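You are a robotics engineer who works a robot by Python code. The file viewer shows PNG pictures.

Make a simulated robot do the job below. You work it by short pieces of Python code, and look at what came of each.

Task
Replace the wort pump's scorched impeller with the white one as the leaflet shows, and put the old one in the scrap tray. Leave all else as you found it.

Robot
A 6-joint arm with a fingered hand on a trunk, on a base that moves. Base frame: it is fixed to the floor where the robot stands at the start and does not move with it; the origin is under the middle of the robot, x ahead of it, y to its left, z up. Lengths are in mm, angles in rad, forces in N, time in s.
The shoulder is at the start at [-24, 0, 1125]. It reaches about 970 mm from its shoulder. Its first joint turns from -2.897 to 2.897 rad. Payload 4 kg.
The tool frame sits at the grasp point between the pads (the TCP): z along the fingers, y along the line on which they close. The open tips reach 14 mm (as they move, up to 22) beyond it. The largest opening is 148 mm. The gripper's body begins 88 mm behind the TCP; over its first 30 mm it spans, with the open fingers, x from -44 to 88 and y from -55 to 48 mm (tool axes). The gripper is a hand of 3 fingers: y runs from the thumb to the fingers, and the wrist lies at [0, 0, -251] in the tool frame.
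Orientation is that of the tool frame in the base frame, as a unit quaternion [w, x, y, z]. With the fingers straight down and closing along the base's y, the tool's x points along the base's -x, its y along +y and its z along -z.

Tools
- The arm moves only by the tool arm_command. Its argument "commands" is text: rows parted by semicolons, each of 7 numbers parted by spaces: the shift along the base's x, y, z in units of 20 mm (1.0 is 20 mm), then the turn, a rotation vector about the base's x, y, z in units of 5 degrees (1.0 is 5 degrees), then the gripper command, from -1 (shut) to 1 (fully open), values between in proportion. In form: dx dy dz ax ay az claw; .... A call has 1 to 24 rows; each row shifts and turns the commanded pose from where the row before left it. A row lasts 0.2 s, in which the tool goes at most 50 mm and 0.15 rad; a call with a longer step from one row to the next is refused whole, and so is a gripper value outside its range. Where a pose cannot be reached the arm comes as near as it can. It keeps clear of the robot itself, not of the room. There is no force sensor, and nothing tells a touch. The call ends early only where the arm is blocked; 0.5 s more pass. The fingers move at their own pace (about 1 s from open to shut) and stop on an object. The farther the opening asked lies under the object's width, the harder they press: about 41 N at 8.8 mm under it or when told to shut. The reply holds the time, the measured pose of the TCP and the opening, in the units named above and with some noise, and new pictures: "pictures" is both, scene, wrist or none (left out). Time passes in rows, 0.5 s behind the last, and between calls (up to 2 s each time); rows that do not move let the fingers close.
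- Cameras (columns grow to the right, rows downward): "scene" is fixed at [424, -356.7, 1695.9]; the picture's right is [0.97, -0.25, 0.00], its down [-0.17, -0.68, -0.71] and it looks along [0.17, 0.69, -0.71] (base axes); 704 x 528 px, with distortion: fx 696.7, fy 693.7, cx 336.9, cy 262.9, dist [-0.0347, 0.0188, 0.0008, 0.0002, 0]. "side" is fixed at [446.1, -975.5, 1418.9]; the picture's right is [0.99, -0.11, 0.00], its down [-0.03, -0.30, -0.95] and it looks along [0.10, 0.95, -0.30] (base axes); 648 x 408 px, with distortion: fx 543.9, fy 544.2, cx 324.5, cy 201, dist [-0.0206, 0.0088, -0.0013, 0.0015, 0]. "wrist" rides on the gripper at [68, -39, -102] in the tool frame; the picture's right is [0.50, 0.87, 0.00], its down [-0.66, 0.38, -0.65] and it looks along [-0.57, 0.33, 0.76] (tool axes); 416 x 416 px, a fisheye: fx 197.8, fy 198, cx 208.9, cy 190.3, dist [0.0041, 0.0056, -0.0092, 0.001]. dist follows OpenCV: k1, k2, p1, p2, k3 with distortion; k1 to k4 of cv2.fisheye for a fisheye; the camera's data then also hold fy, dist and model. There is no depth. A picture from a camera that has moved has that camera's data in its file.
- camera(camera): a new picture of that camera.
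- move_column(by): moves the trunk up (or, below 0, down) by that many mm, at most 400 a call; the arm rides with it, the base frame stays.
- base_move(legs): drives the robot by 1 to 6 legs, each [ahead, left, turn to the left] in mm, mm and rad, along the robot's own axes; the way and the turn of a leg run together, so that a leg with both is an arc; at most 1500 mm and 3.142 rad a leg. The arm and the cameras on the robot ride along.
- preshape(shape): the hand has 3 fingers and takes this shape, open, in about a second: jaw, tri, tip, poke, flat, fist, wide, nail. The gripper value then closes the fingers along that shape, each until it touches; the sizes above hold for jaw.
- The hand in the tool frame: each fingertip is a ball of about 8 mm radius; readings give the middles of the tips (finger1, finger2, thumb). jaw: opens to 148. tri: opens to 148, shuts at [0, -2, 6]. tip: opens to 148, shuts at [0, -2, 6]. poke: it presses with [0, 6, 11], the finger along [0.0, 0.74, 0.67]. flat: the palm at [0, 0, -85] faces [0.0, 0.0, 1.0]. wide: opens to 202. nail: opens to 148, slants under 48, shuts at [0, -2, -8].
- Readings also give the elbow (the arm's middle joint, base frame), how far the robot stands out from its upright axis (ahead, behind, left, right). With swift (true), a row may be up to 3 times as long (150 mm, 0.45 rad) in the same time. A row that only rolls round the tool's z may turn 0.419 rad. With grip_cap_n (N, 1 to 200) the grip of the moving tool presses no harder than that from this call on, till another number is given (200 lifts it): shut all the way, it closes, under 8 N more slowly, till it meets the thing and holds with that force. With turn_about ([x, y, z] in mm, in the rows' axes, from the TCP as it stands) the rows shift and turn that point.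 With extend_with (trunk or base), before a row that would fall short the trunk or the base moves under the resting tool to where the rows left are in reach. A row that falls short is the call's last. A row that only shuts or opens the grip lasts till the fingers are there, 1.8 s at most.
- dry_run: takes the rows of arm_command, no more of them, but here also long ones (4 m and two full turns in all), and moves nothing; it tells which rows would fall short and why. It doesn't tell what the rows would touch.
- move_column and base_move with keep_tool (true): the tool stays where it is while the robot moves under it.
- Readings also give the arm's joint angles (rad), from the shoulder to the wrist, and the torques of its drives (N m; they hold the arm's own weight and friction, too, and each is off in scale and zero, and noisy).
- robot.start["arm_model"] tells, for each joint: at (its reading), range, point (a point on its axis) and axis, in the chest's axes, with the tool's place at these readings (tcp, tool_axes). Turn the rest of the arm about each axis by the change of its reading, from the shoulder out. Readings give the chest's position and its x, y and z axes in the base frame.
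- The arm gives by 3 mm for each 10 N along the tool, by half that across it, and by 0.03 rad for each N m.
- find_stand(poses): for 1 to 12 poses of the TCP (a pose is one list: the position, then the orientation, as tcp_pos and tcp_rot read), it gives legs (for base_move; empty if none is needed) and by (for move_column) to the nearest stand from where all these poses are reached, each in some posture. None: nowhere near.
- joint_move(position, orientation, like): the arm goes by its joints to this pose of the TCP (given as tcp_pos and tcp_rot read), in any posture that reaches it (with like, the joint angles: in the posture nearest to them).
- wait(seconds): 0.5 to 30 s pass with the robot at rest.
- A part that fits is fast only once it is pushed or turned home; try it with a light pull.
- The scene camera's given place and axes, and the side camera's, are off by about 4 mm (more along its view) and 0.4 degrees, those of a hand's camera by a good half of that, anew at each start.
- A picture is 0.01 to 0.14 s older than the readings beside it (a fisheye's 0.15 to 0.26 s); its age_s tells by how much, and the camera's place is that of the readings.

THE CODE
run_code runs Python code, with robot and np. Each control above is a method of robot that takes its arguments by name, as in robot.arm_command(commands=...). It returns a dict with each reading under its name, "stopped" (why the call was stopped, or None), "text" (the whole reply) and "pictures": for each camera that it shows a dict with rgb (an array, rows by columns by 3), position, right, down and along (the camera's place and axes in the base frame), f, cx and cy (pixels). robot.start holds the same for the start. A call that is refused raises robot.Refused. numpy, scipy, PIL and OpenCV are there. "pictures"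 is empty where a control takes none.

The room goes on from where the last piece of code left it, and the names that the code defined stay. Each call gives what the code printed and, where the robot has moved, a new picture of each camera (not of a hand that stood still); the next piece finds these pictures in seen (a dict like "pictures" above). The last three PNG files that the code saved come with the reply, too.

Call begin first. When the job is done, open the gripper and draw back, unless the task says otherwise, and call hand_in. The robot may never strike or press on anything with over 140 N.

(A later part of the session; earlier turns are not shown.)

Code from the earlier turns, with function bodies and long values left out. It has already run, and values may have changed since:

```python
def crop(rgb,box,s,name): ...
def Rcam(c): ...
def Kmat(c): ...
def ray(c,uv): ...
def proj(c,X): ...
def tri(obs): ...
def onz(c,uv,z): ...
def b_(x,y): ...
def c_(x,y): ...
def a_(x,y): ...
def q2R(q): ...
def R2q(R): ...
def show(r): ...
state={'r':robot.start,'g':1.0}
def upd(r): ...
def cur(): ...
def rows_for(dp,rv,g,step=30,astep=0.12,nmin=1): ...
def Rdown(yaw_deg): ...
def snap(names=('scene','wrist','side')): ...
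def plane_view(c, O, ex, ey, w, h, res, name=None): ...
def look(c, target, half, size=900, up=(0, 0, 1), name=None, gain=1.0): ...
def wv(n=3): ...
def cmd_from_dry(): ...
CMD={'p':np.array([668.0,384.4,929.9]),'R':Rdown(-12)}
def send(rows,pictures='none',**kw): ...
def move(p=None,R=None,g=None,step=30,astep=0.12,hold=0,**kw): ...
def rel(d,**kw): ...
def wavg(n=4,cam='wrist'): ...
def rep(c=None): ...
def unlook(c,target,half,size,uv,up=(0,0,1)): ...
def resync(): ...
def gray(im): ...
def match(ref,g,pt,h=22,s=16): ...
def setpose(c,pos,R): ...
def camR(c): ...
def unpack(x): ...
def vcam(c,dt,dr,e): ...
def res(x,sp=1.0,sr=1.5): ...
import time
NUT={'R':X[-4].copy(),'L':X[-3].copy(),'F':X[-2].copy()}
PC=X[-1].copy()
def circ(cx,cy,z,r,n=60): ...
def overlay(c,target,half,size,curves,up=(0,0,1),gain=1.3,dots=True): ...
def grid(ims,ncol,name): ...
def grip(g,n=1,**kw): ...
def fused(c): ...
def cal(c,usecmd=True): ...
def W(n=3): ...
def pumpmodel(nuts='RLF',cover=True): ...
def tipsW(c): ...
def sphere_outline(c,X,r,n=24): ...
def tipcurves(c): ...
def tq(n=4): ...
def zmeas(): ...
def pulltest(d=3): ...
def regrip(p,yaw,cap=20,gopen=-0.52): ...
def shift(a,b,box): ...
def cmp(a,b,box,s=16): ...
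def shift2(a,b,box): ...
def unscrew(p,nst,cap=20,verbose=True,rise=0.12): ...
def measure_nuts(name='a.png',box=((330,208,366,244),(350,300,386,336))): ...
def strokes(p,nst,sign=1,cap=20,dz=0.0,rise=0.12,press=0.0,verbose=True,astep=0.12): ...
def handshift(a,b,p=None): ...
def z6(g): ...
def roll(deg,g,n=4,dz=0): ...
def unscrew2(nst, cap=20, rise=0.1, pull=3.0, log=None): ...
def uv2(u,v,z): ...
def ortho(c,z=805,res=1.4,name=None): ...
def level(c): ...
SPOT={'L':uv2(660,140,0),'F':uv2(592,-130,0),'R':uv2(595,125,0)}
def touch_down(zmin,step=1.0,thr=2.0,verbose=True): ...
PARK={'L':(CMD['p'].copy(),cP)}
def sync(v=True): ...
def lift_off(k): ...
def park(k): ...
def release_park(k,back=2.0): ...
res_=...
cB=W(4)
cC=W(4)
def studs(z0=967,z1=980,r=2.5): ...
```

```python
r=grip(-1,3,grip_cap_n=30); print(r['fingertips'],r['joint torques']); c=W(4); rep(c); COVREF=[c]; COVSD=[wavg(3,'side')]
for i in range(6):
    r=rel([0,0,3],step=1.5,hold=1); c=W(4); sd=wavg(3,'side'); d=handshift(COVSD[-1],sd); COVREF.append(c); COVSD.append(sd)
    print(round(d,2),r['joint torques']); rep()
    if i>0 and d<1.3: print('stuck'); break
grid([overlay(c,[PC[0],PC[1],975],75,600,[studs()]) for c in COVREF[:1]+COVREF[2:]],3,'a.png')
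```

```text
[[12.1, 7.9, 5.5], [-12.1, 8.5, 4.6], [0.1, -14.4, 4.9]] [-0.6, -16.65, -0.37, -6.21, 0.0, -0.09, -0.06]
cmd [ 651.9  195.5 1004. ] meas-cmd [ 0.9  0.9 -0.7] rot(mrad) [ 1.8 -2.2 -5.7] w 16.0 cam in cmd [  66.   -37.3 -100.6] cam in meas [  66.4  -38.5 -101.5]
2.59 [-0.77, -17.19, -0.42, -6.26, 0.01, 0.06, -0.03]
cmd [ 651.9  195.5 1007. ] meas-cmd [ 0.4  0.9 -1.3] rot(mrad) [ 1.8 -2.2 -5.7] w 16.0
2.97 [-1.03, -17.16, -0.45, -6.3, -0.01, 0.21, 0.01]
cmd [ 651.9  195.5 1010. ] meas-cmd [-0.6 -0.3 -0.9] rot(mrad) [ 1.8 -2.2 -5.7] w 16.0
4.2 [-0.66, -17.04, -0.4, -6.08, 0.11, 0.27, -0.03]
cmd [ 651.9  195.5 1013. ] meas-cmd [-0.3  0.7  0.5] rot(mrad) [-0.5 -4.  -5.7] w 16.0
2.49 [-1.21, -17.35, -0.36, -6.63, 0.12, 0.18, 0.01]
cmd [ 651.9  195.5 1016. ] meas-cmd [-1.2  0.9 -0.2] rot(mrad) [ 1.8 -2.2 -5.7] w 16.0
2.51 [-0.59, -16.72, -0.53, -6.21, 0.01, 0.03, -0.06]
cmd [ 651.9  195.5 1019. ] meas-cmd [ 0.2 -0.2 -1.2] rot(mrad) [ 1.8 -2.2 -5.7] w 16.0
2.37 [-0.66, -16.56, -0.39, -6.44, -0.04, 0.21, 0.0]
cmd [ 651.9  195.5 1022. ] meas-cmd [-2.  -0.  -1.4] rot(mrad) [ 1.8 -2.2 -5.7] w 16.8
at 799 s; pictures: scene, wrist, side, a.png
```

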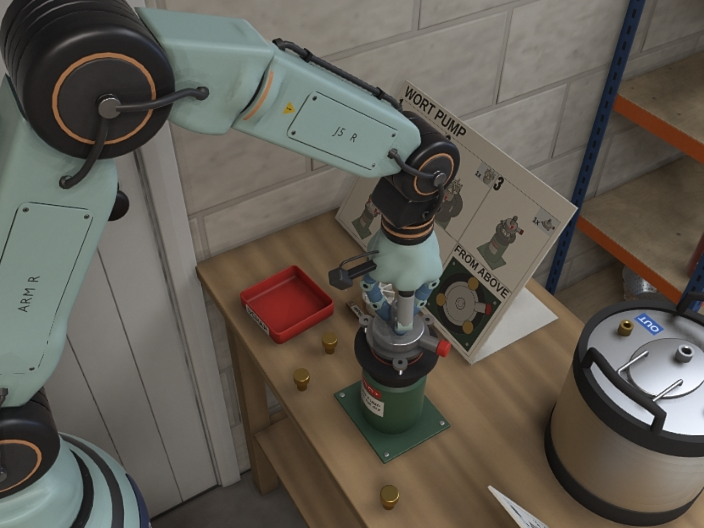

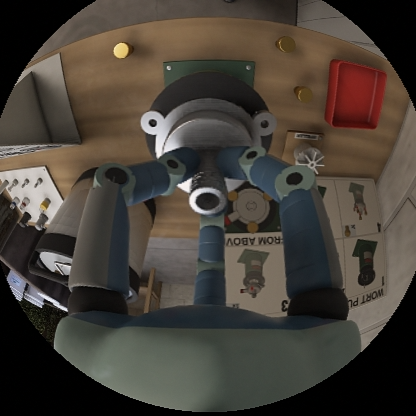

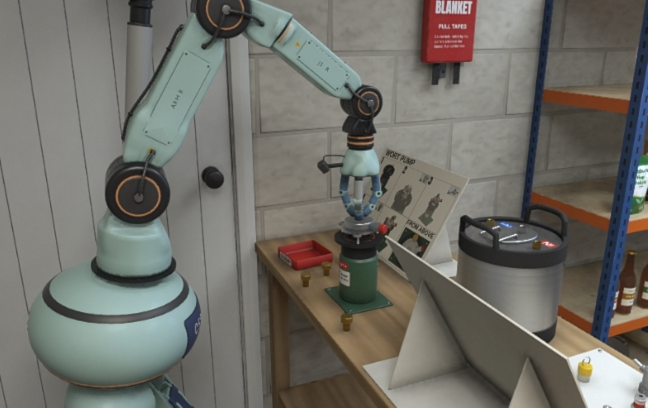

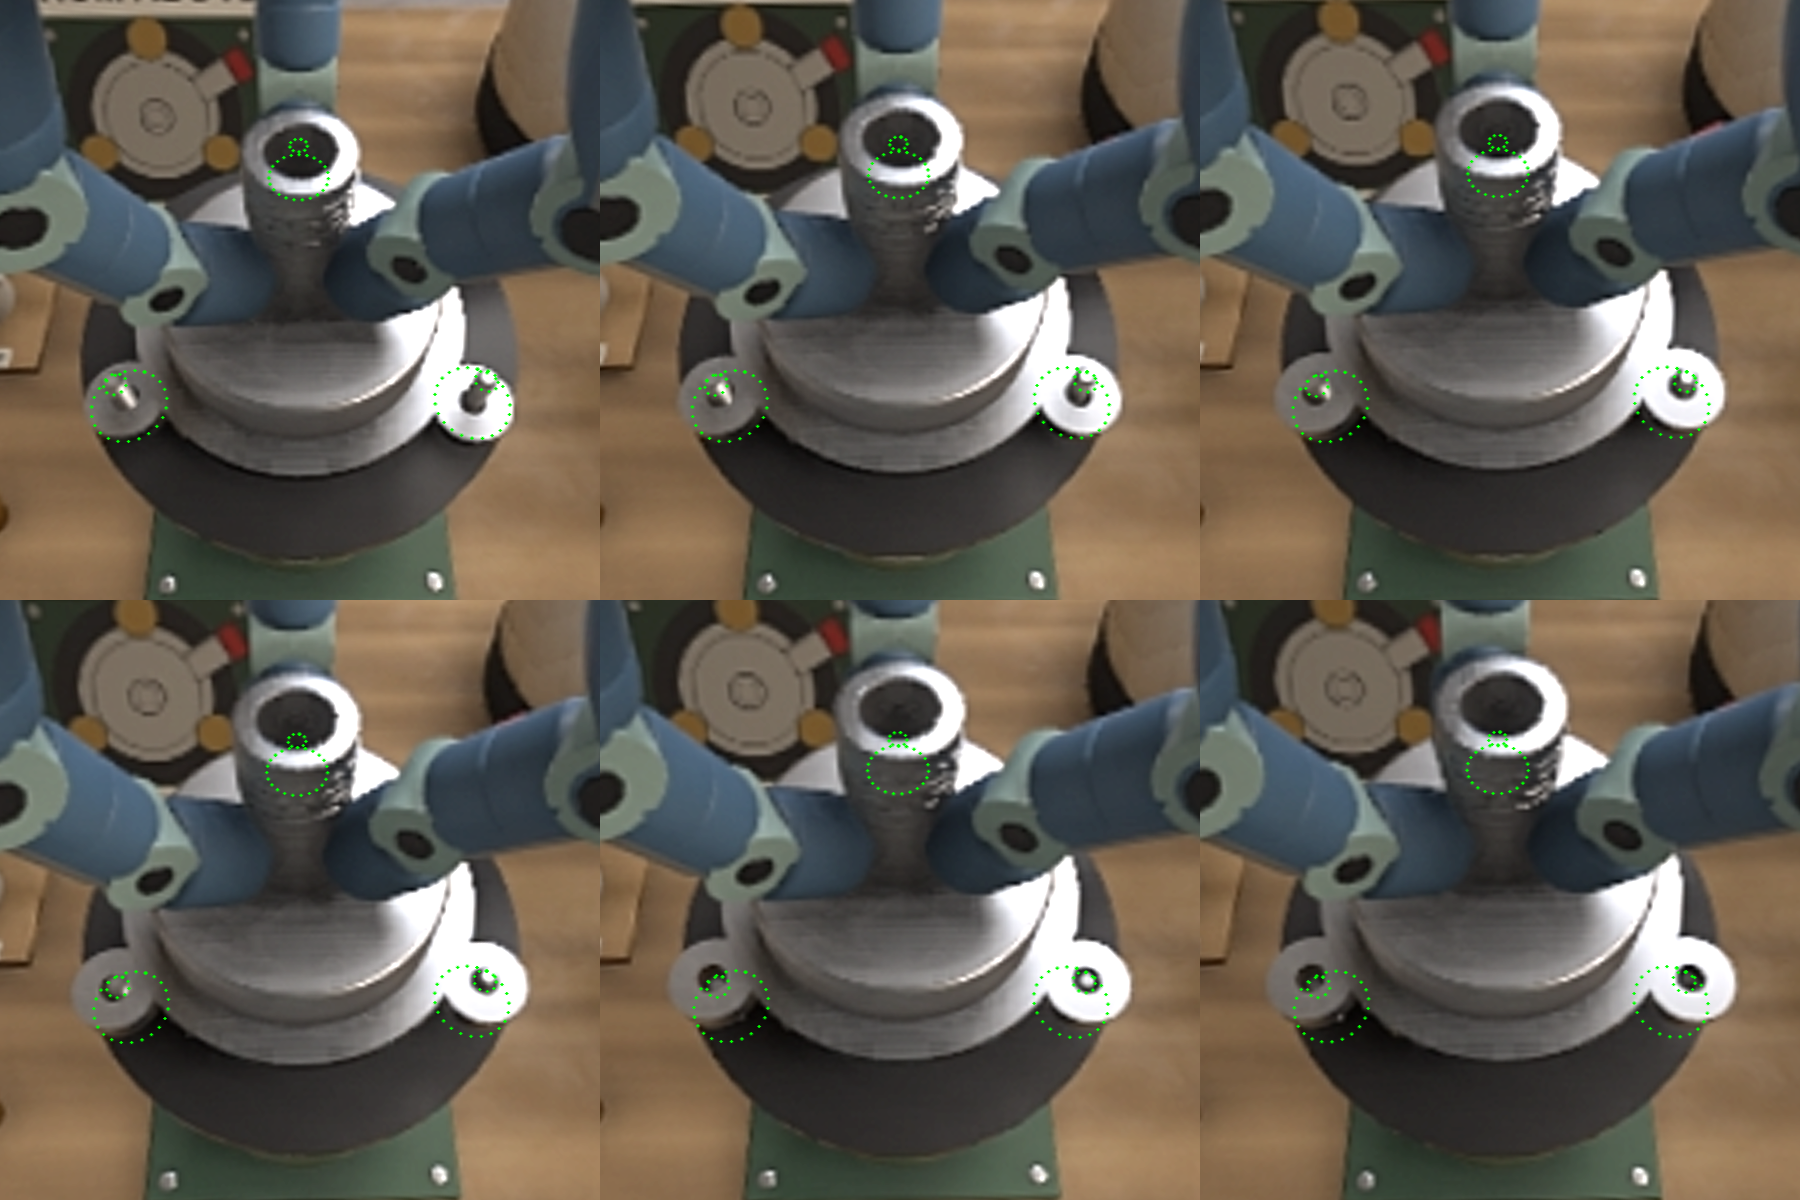

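```python
for i in range(2):
    r=rel([0,0,4],step=2,hold=1); COVREF.append(W(4)); COVSD.append(wavg(3,'side'))
rel([0,0,55],step=8,hold=1); c=W(3); sd=wavg(4,'side'); sc=wavg(4,'scene')
grid([look(sd,[PC[0],PC[1],1010],90,800,gain=1.3),look(sc,[PC[0],PC[1],1000],90,800,gain=1.4)],2,'a.png')
```

```text
at 802 s; pictures: scene, wrist, side, a.png
```

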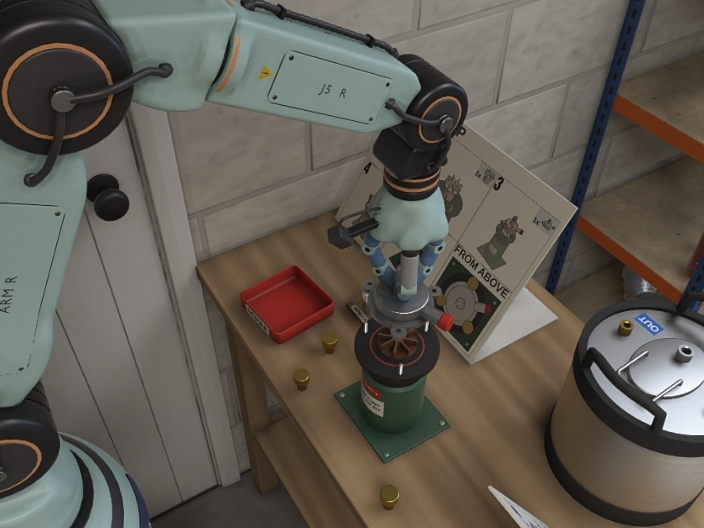

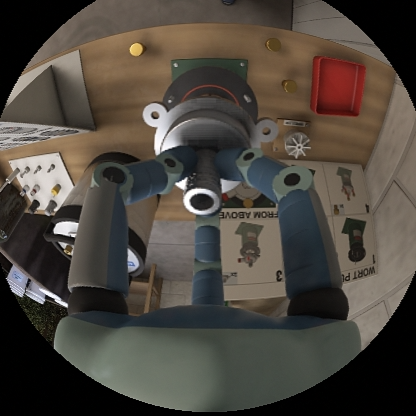

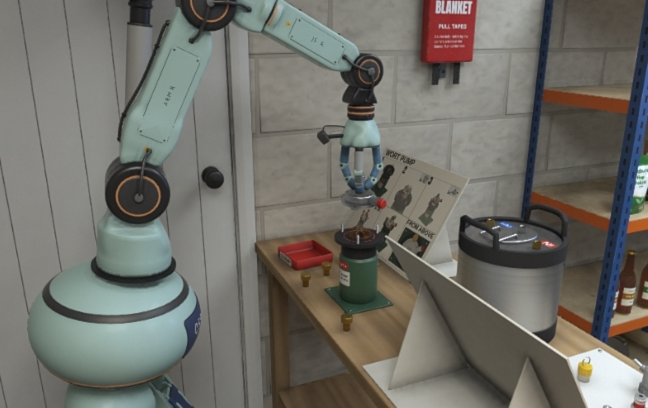

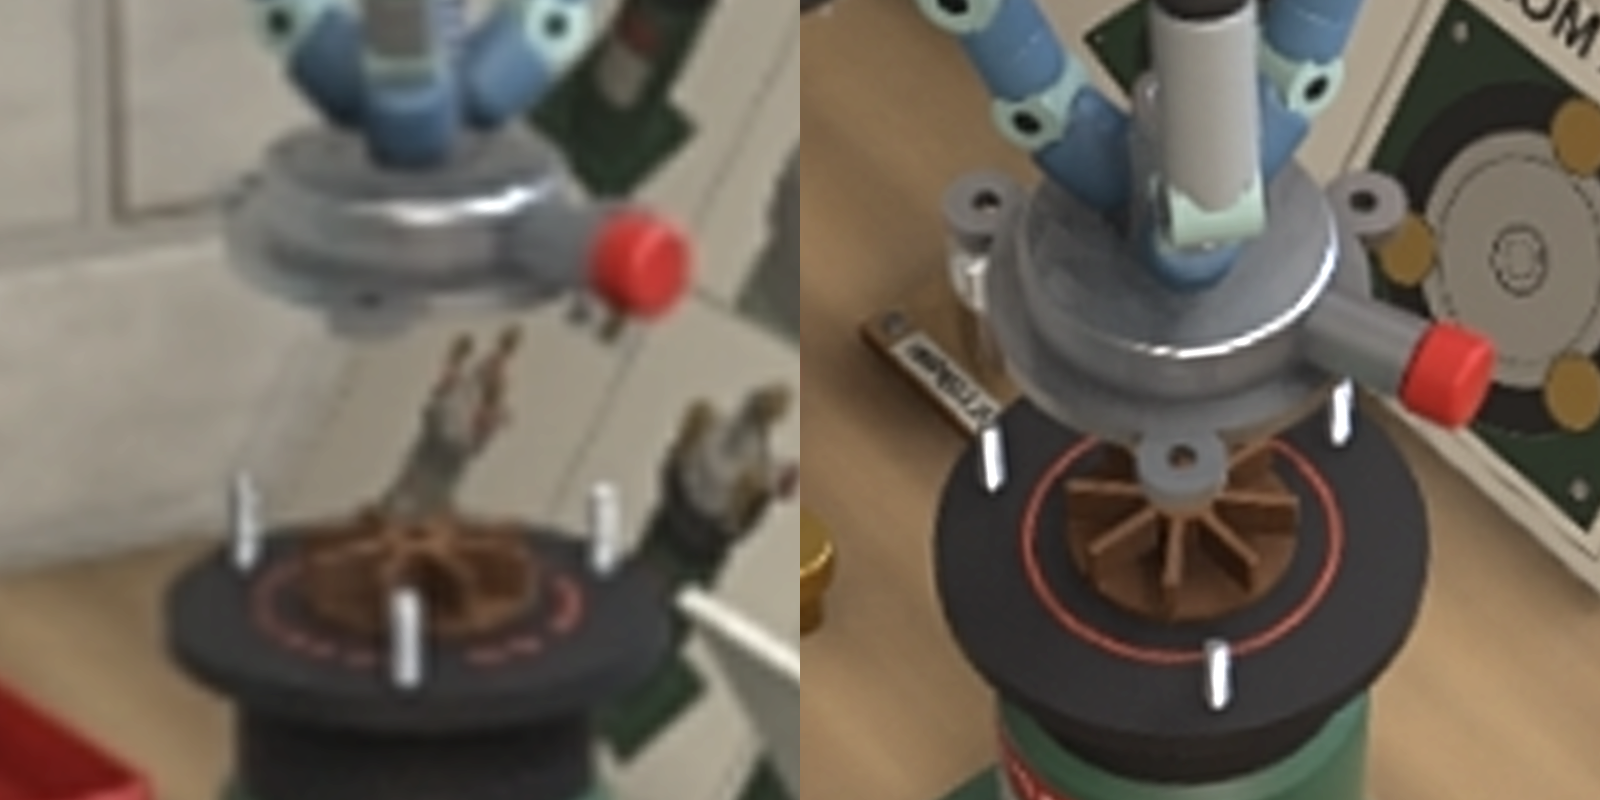

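```python
SPOT['C']=uv2(700,-155,0); sp=SPOT['C']; print(sp)
move([sp[0],sp[1],1085],step=15); move([sp[0],sp[1],880],step=15); move([sp[0],sp[1],856],step=6,hold=1); c=W(2); rep(c)
grid([look(c,c['tp']-[0,0,25],75,800,gain=1.2),look(wavg(2,'scene'),c['tp']-[0,0,20],110,800,gain=1.3)],2,'a.png')
```

```text
[714.5  58.9   0. ]
cmd [714.5  58.9 856. ] meas-cmd [-0.9 -0.3  1.4] rot(mrad) [ 1.8 -2.2 -5.7] w 17.3 cam in cmd [  66.4  -38.  -101.3] cam in meas [  65.2  -37.6 -100.1]
at 809 s; pictures: scene, wrist, side, a.png
```

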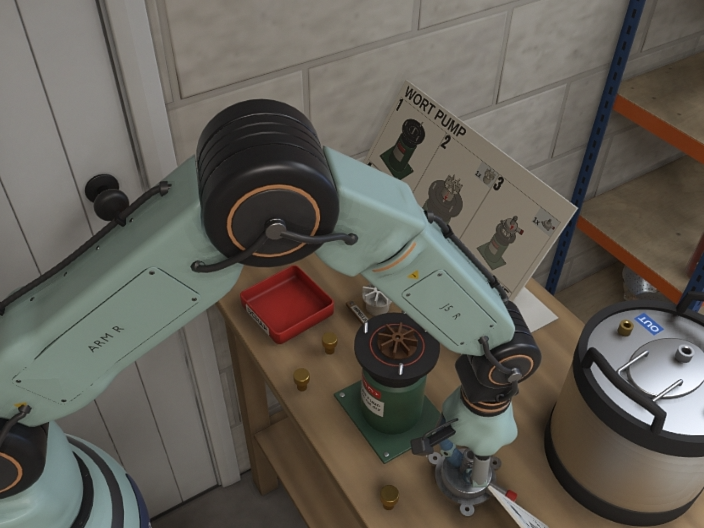

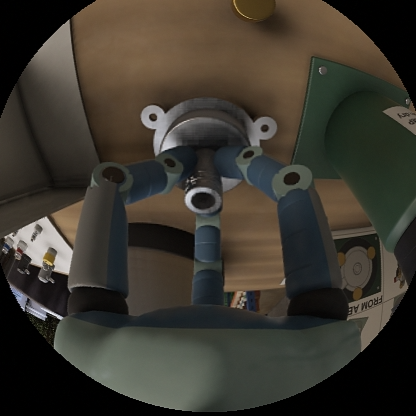

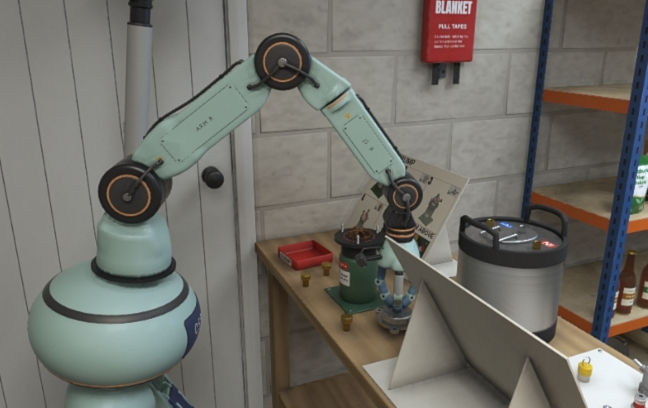

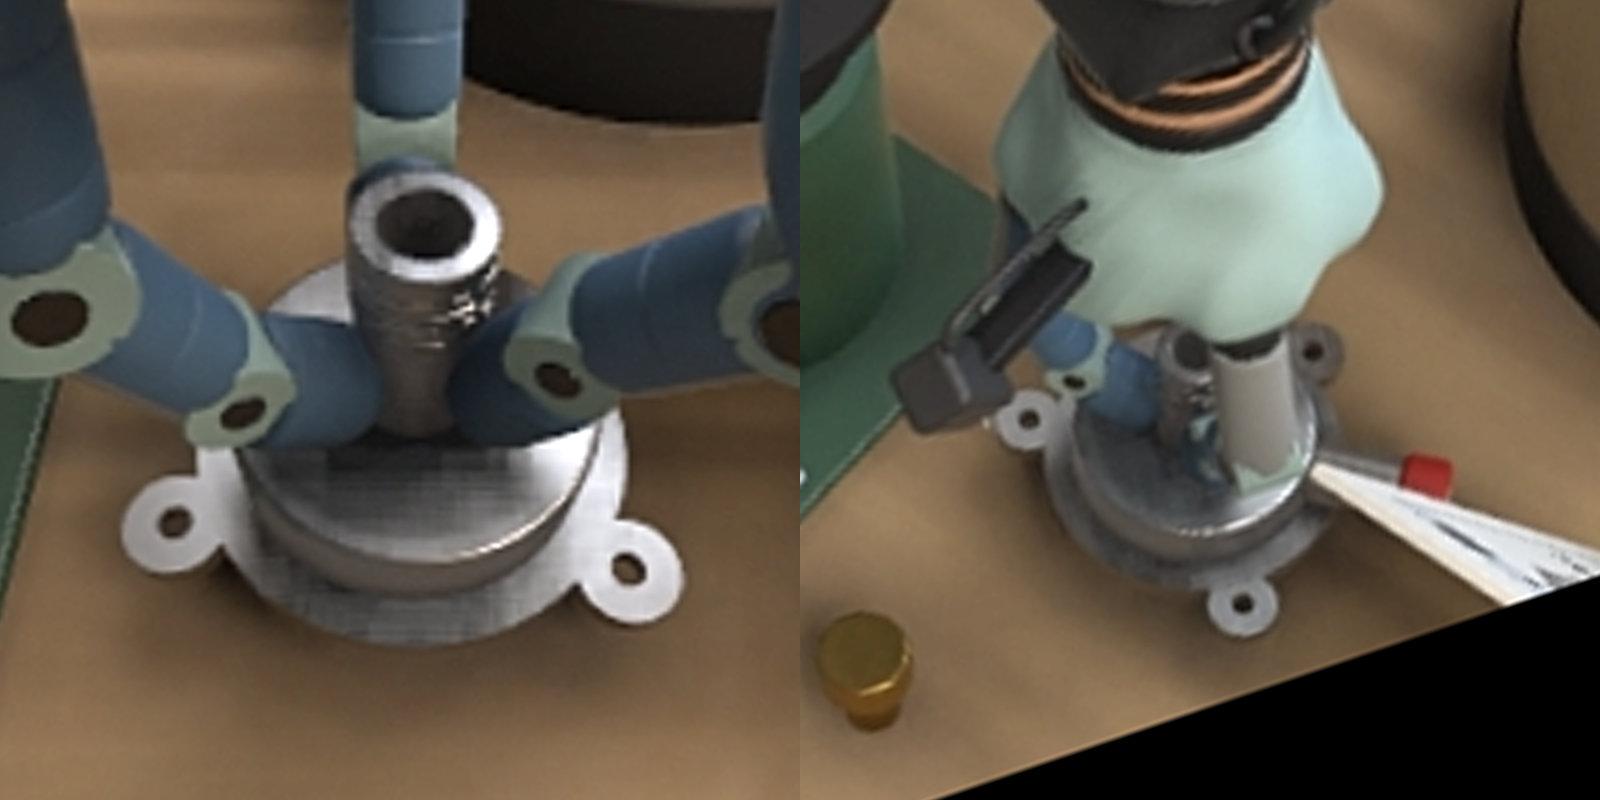

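```python
rel([0,0,-6],step=3); ok=touch_down(832,thr=3.0); print(ok)
c1=W(2)
if ok:
    rel([0,0,1.5],hold=1); grip(-0.68,2); grip(-0.4,1); cP=W(3); PARK['C']=(CMD['p'].copy(),cP); rep(cP)
    rel([0,0,45],step=8,hold=1); c=W(3)
    grid([look(x,cP['tp']-[0,0,25],75,600,gain=1.2) for x in (c1,cP,c)],3,'a.png')
```

```text
z 849.0 dz -0.1 t2 -21.3 t4 -5.1 t5 -0.10
z 848.0 dz 0.6 t2 -21.9 t4 -4.8 t5 -0.03
z 847.0 dz 0.1 t2 -21.4 t4 -5.1 t5 -0.06
z 846.0 dz 1.3 t2 -21.7 t4 -4.9 t5 -0.03
z 845.0 dz 0.8 t2 -21.7 t4 -5.1 t5 -0.07
z 844.0 dz -1.1 t2 -21.7 t4 -5.0 t5 -0.04
z 843.0 dz -0.7 t2 -20.7 t4 -4.6 t5 -0.09
z 842.0 dz 0.2 t2 -19.9 t4 -4.8 t5 -0.09
z 841.0 dz 1.0 t2 -19.1 t4 -3.5 t5 0.31
True
cmd [714.5  58.9 842.5] meas-cmd [-0.5  0.6 -1.4] rot(mrad) [-0.5 -4.  -5.7] w 44.5 cam in cmd [  67.2  -37.2 -100.4] cam in meas [  65.9  -38.  -102.1]
at 819 s; pictures: scene, wrist, side, a.png
```

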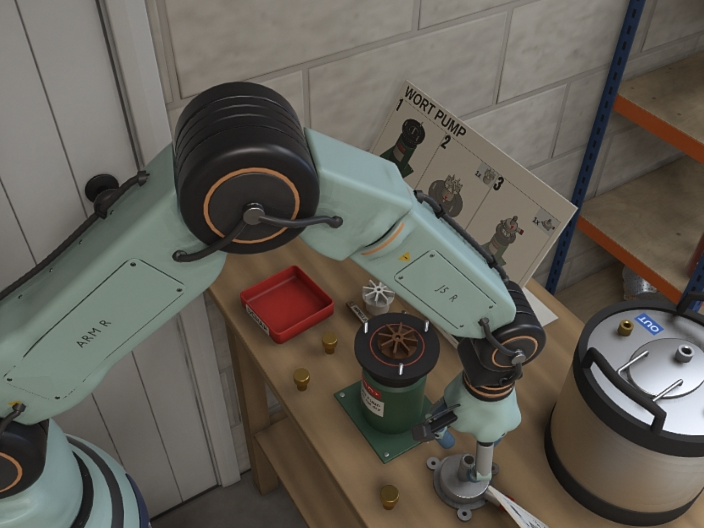

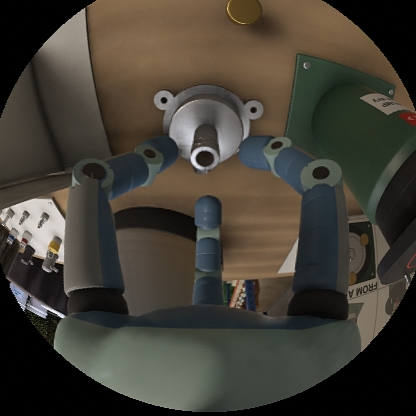

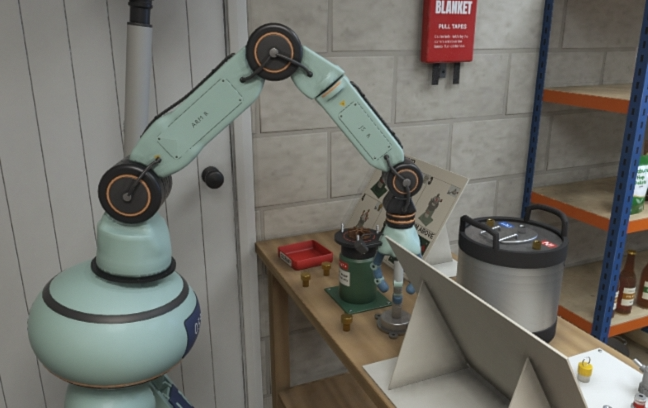

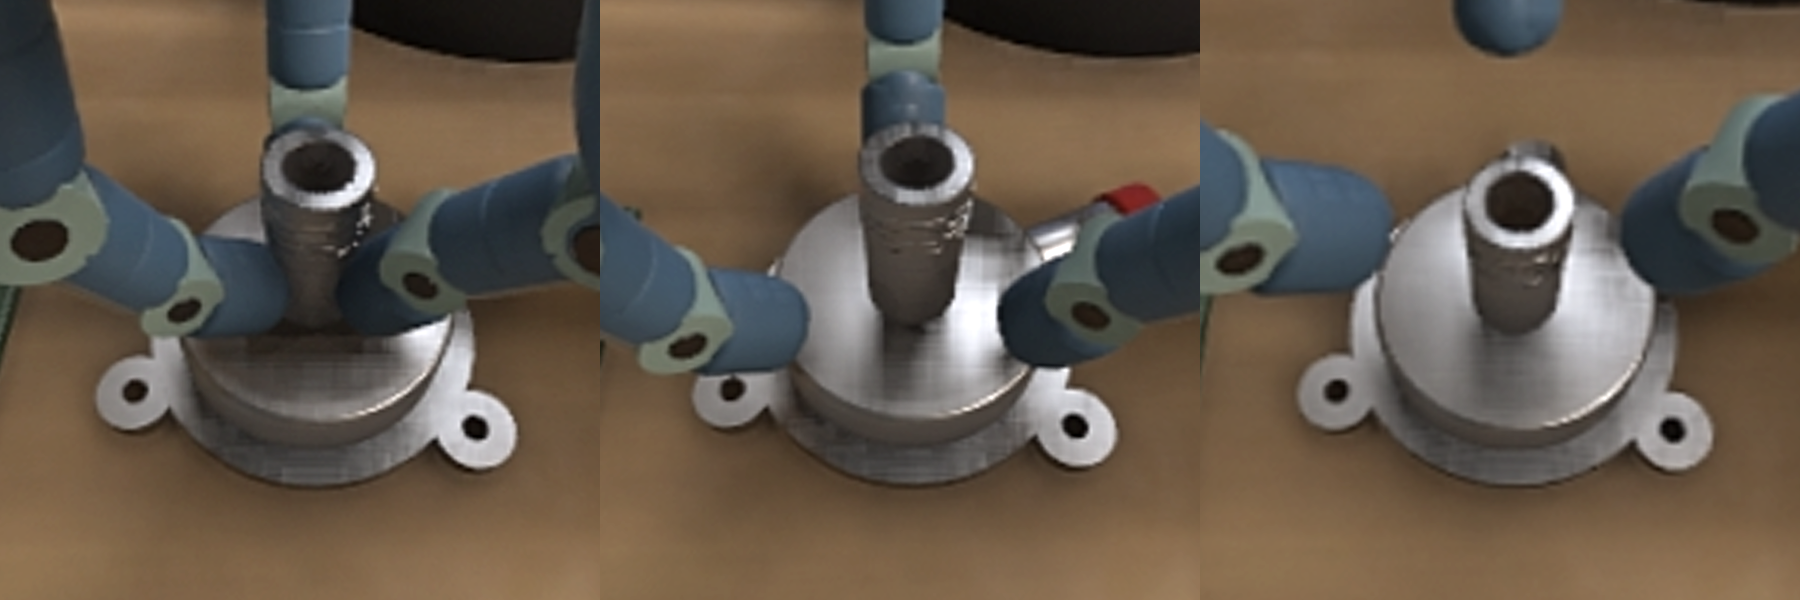

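```python
move([CMD['p'][0],CMD['p'][1],1060]); grip(0.6,1)
IV=[]
for p,yaw in [([720,215,1035],-13),([652,196,1020],-13),([652,196,1020],47),([652,196,1020],-73),([610,183,1020],-13)]:
    move(p,Rdown(yaw),hold=2); IV.append(W(4)); rep(IV[-1])
def impmodel(x,y,zt,zb=None,r=26):
    return [circ(x,y,zt,r,48),circ(x,y,zt,7.5,16)]+([circ(x,y,zb,r,48)] if zb else [])
grid([overlay(c,[PC[0],PC[1],970],60,600,impmodel(PC[0],PC[1],978,965)+[studs(961)],gain=1.6,up=(0.95,0.3,0.5) if i==0 else (0,0,1)) for i,c in enumerate(IV)],3,'a.png')
```

```text
cmd [ 720.  215. 1035.] meas-cmd [-1.5  1.6  2.1] rot(mrad) [-0.5 -4.  -5.7] w 115.6 cam in cmd [  68.5  -35.5 -103. ] cam in meas [  66.   -37.1 -101.2]
cmd [ 652.  196. 1020.] meas-cmd [-1.9  1.3 -0.2] rot(mrad) [-0.5 -4.  -5.7] w 115.6 cam in cmd [  67.7  -37.3 -100.7] cam in meas [  64.9  -38.4 -101.2]
cmd [ 652.  196. 1020.] meas-cmd [-0.6 -0.3  1.4] rot(mrad) [ 1.8  0.8 -1.3] w 115.6 cam in cmd [  66.1  -37.5 -101.6] cam in meas [  65.3  -37.7 -100.3]
cmd [ 652.  196. 1020.] meas-cmd [0.4 1.  0.4] rot(mrad) [-2.8 -0.4 -1.3] w 115.6 cam in cmd [  66.8  -37.5 -101.2] cam in meas [  65.7  -38.3 -101. ]
cmd [ 610.  183. 1020.] meas-cmd [-1.   1.7  0.1] rot(mrad) [ 2.  -0.2  2.5] w 115.6 cam in cmd [  66.6  -37.7 -100.9] cam in meas [  65.4  -38.8 -100.9]
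at 834 s; pictures: scene, wrist, side, a.png
```

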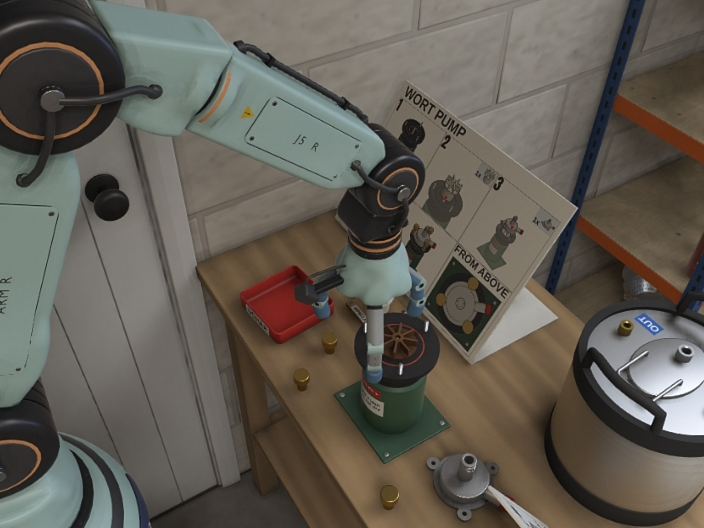

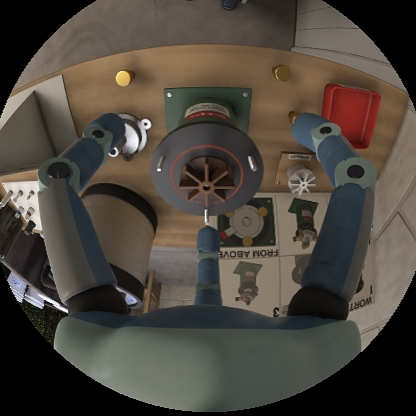

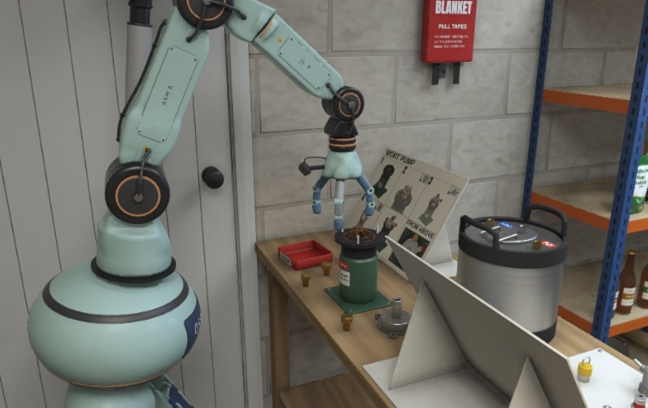

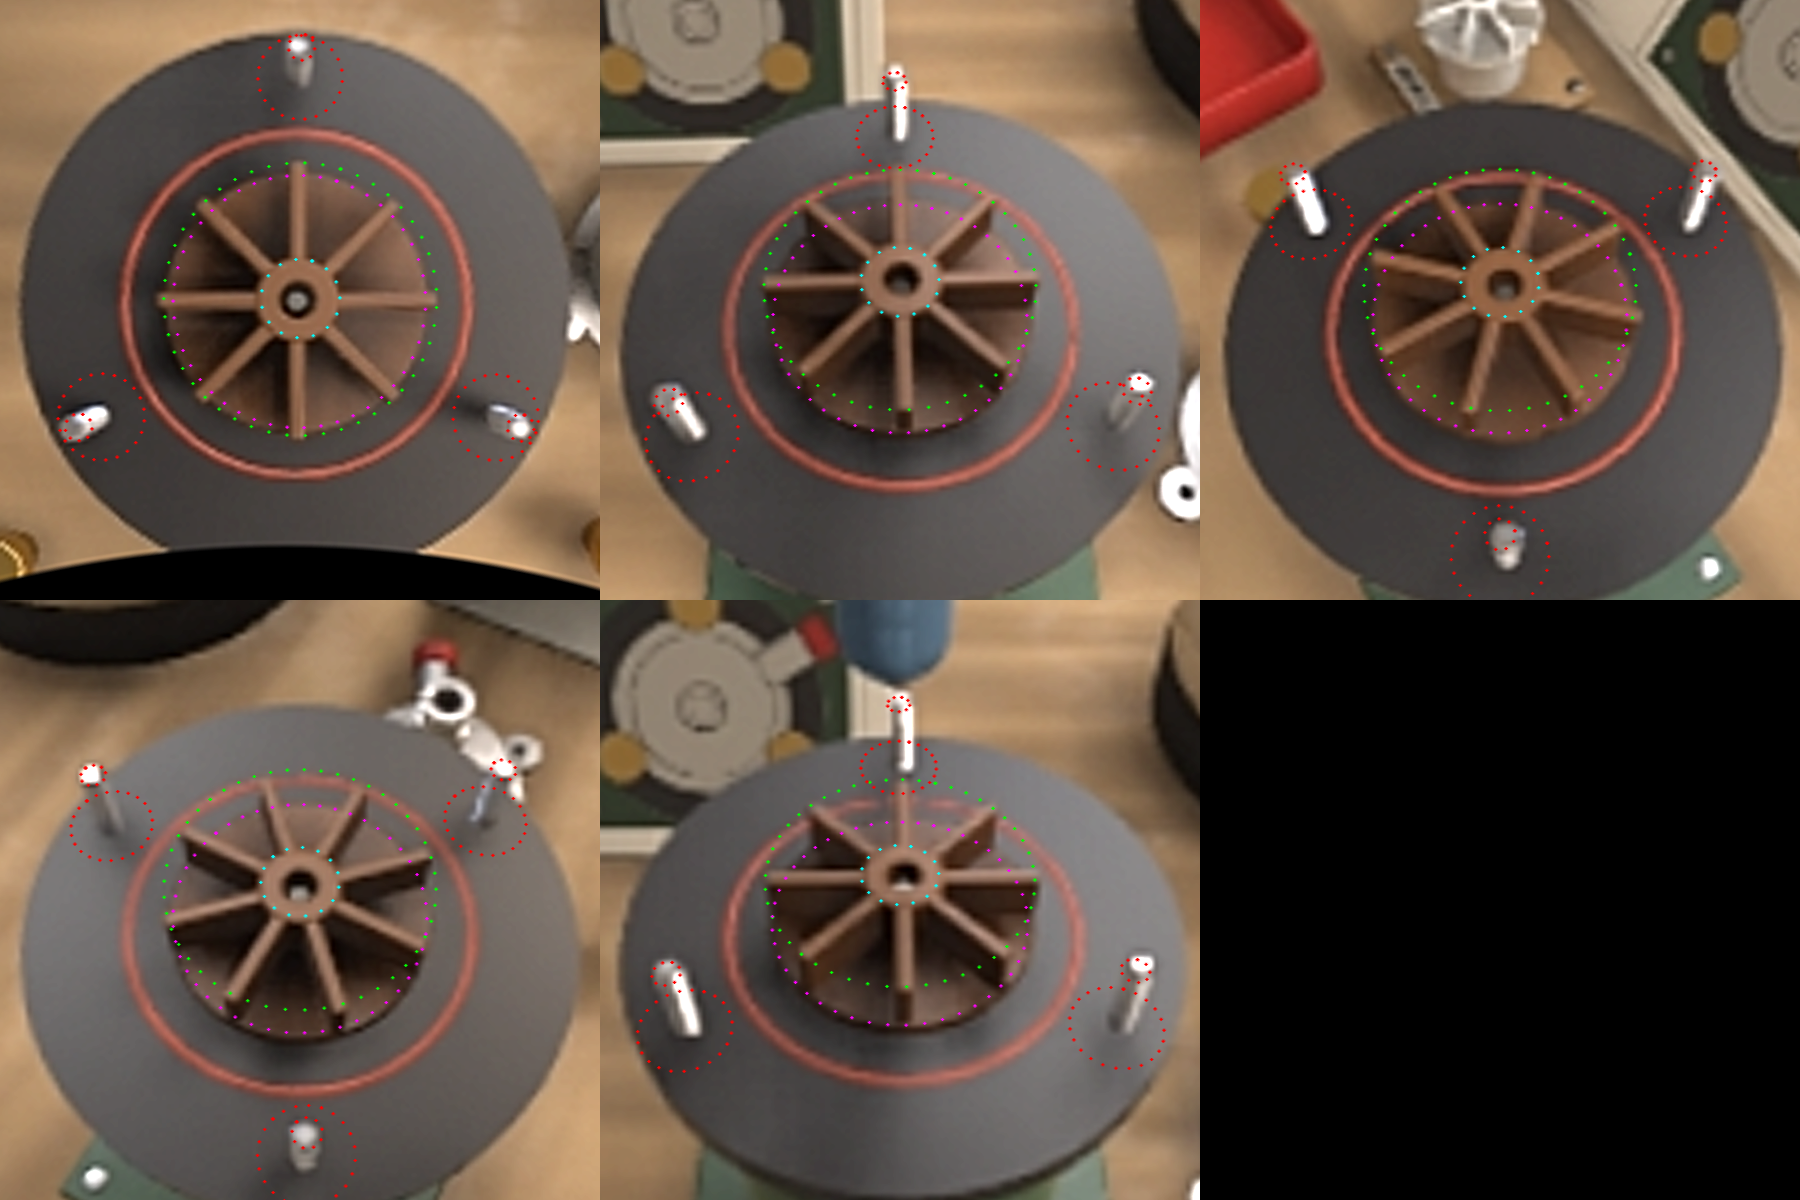

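```python
sync(); move([PC[0],PC[1],1010],Rdown(47),g=-0.08,hold=1); move([PC[0],PC[1],990],step=6,hold=1); sync(); move([PC[0],PC[1],980],Rdown(47),step=4,hold=2); c0=W(3); rep(c0); print(c0['tp'],state['r']['fingertips'])
r=grip(-1,3,grip_cap_n=12); c1=W(3); rep(c1); print(r['fingertips'],[round(float(np.hypot(*t[:2])),1) for t in r['fingertips']],r['joint torques'])
grid([overlay(c,[PC[0],PC[1],970],60,800,impmodel(PC[0],PC[1],977)+[tipcurves(c)],gain=1.6) for c in (c0,c1)],2,'a.png')
```

```text
sync: cmd [ 610.  183. 1020.] dry [ 609.2  184.3 1020.2] fused [ 609.1  185.  1019.9] rot [ 3.7 -0.4  1.2]
sync: cmd [651.9 195.5 990. ] dry [651.4 195.1 990.8] fused [651.  195.2 990. ] rot [-2.8 -1.2 -7.6]
cmd [651.9 195.5 980. ] meas-cmd [-0.3 -1.7  0.5] rot(mrad) [-3.7 -1.6  0.5] w 68.4 cam in cmd [  66.2  -38.  -101.6] cam in meas [  64.9  -37.4 -100.9]
[651.5 195.4 980.5] [[36.4, 20.2, 6.3], [-36.2, 20.7, 6.5], [0.0, -41.7, 6.3]]
cmd [651.9 195.5 980. ] meas-cmd [-0.1 -1.7  0.4] rot(mrad) [-3.7 -1.6  0.5] w 49.0 cam in cmd [  66.2  -38.1 -101.5] cam in meas [  65.1  -37.3 -100.9]
[[27.1, 16.5, 5.5], [-28.8, 17.4, 6.0], [0.5, -31.6, 6.1]] [31.7, 33.6, 31.6] [-0.8, -16.62, -0.48, -5.15, 0.08, 0.06, -0.08]
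at 840 s; pictures: scene, wrist, side, a.png
```

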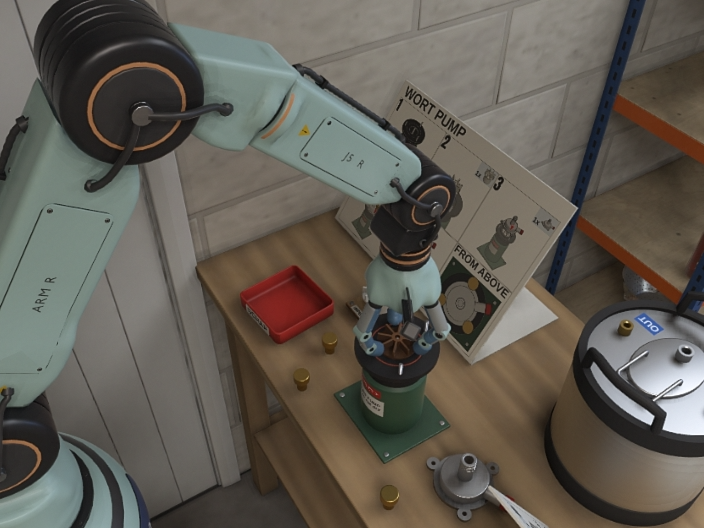

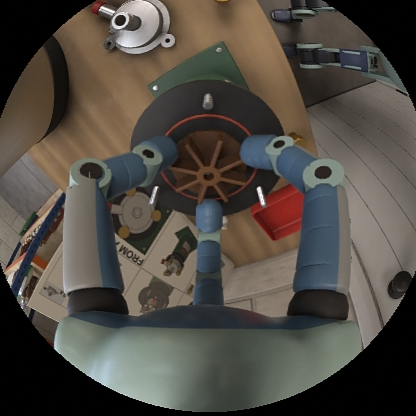

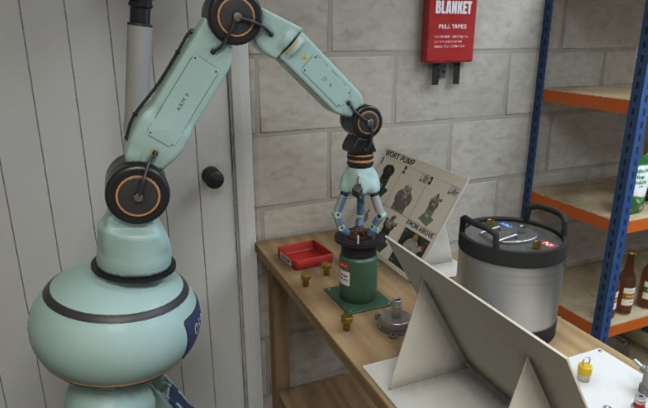

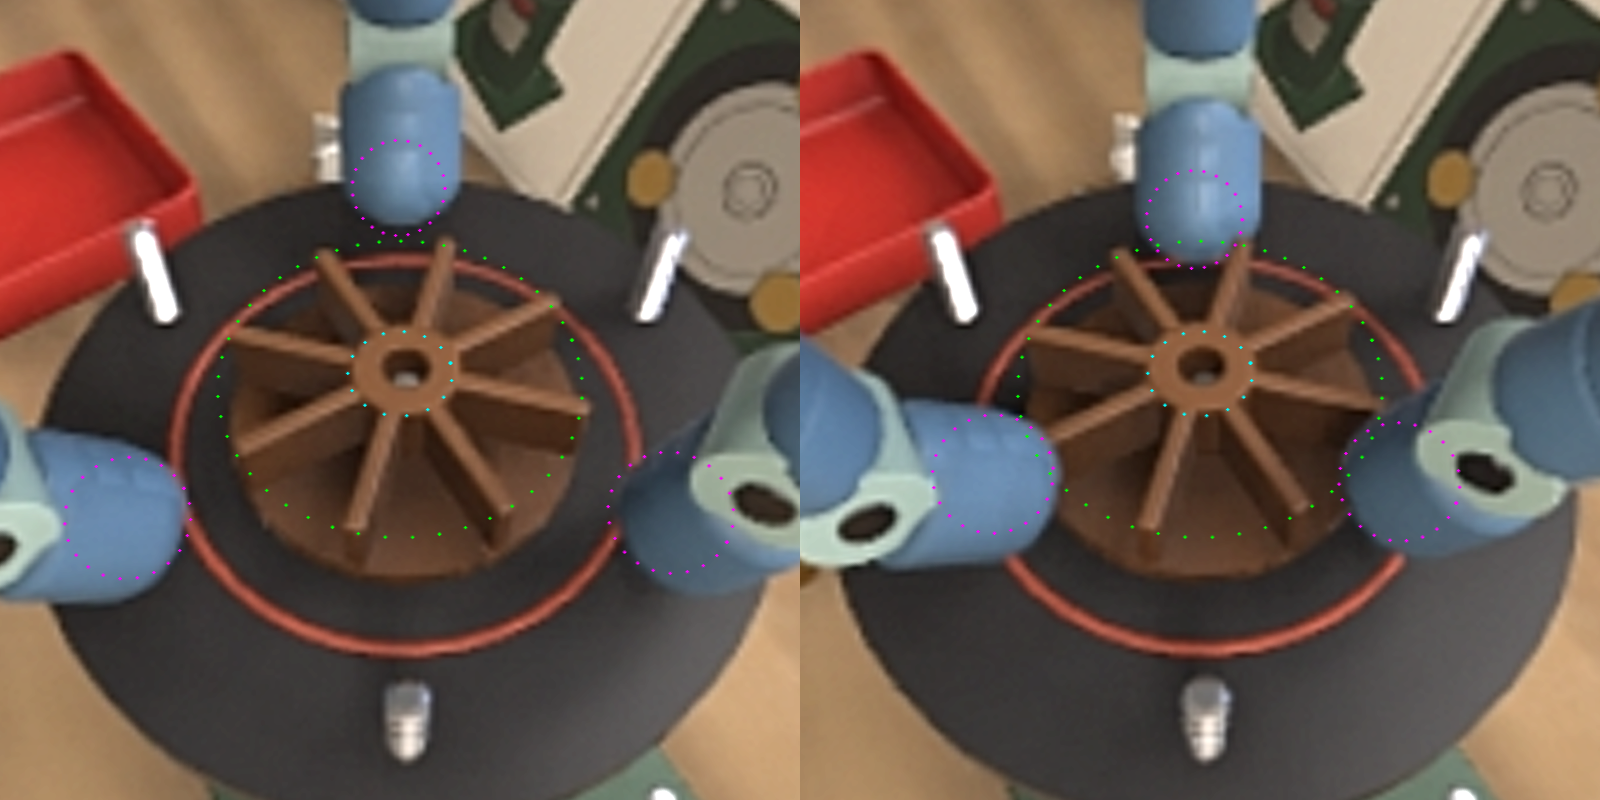

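```python
IMPREF=[c1]; sdp=wavg(2,'side')
for i in range(5):
    r=rel([0,0,3],step=1.5,hold=1); c=W(3); sd=wavg(2,'side'); d=handshift(sdp,sd); sdp=sd; IMPREF.append(c)
    print(round(d,2),r['joint torques'],r['grip_width'],r['fingertips']); 
    if i>0 and d<1.0: print('stuck'); break
grid([overlay(c,[PC[0],PC[1],970],60,600,impmodel(PC[0],PC[1],977),gain=1.6) for c in IMPREF],3,'a.png')
```

```text
2.44 [-1.47, -17.09, -0.52, -6.09, 0.28, -0.03, -0.04] 49.0 [[27.1, 16.5, 5.5], [-28.8, 17.4, 6.0], [0.5, -31.6, 6.1]]
3.09 [-0.73, -16.72, -0.44, -5.72, 0.18, 0.02, -0.08] 49.0 [[27.1, 16.5, 5.5], [-28.8, 17.4, 6.0], [0.5, -31.6, 6.1]]
3.09 [-2.05, -17.08, -0.46, -5.77, 0.49, 0.11, -0.03] 49.1 [[27.1, 16.5, 5.5], [-28.8, 17.4, 6.0], [-0.1, -30.6, 5.8]]
2.61 [-1.99, -16.94, -0.48, -6.32, 0.39, -0.17, -0.01] 49.1 [[27.1, 16.5, 5.5], [-28.8, 17.4, 6.0], [-0.1, -30.6, 5.8]]
3.37 [-2.75, -17.25, -0.46, -6.07, 0.63, -0.14, -0.03] 49.6 [[28.8, 15.9, 5.4], [-28.2, 17.8, 5.7], [-0.1, -30.6, 5.8]]
at 844 s; pictures: scene, wrist, side, a.png
```

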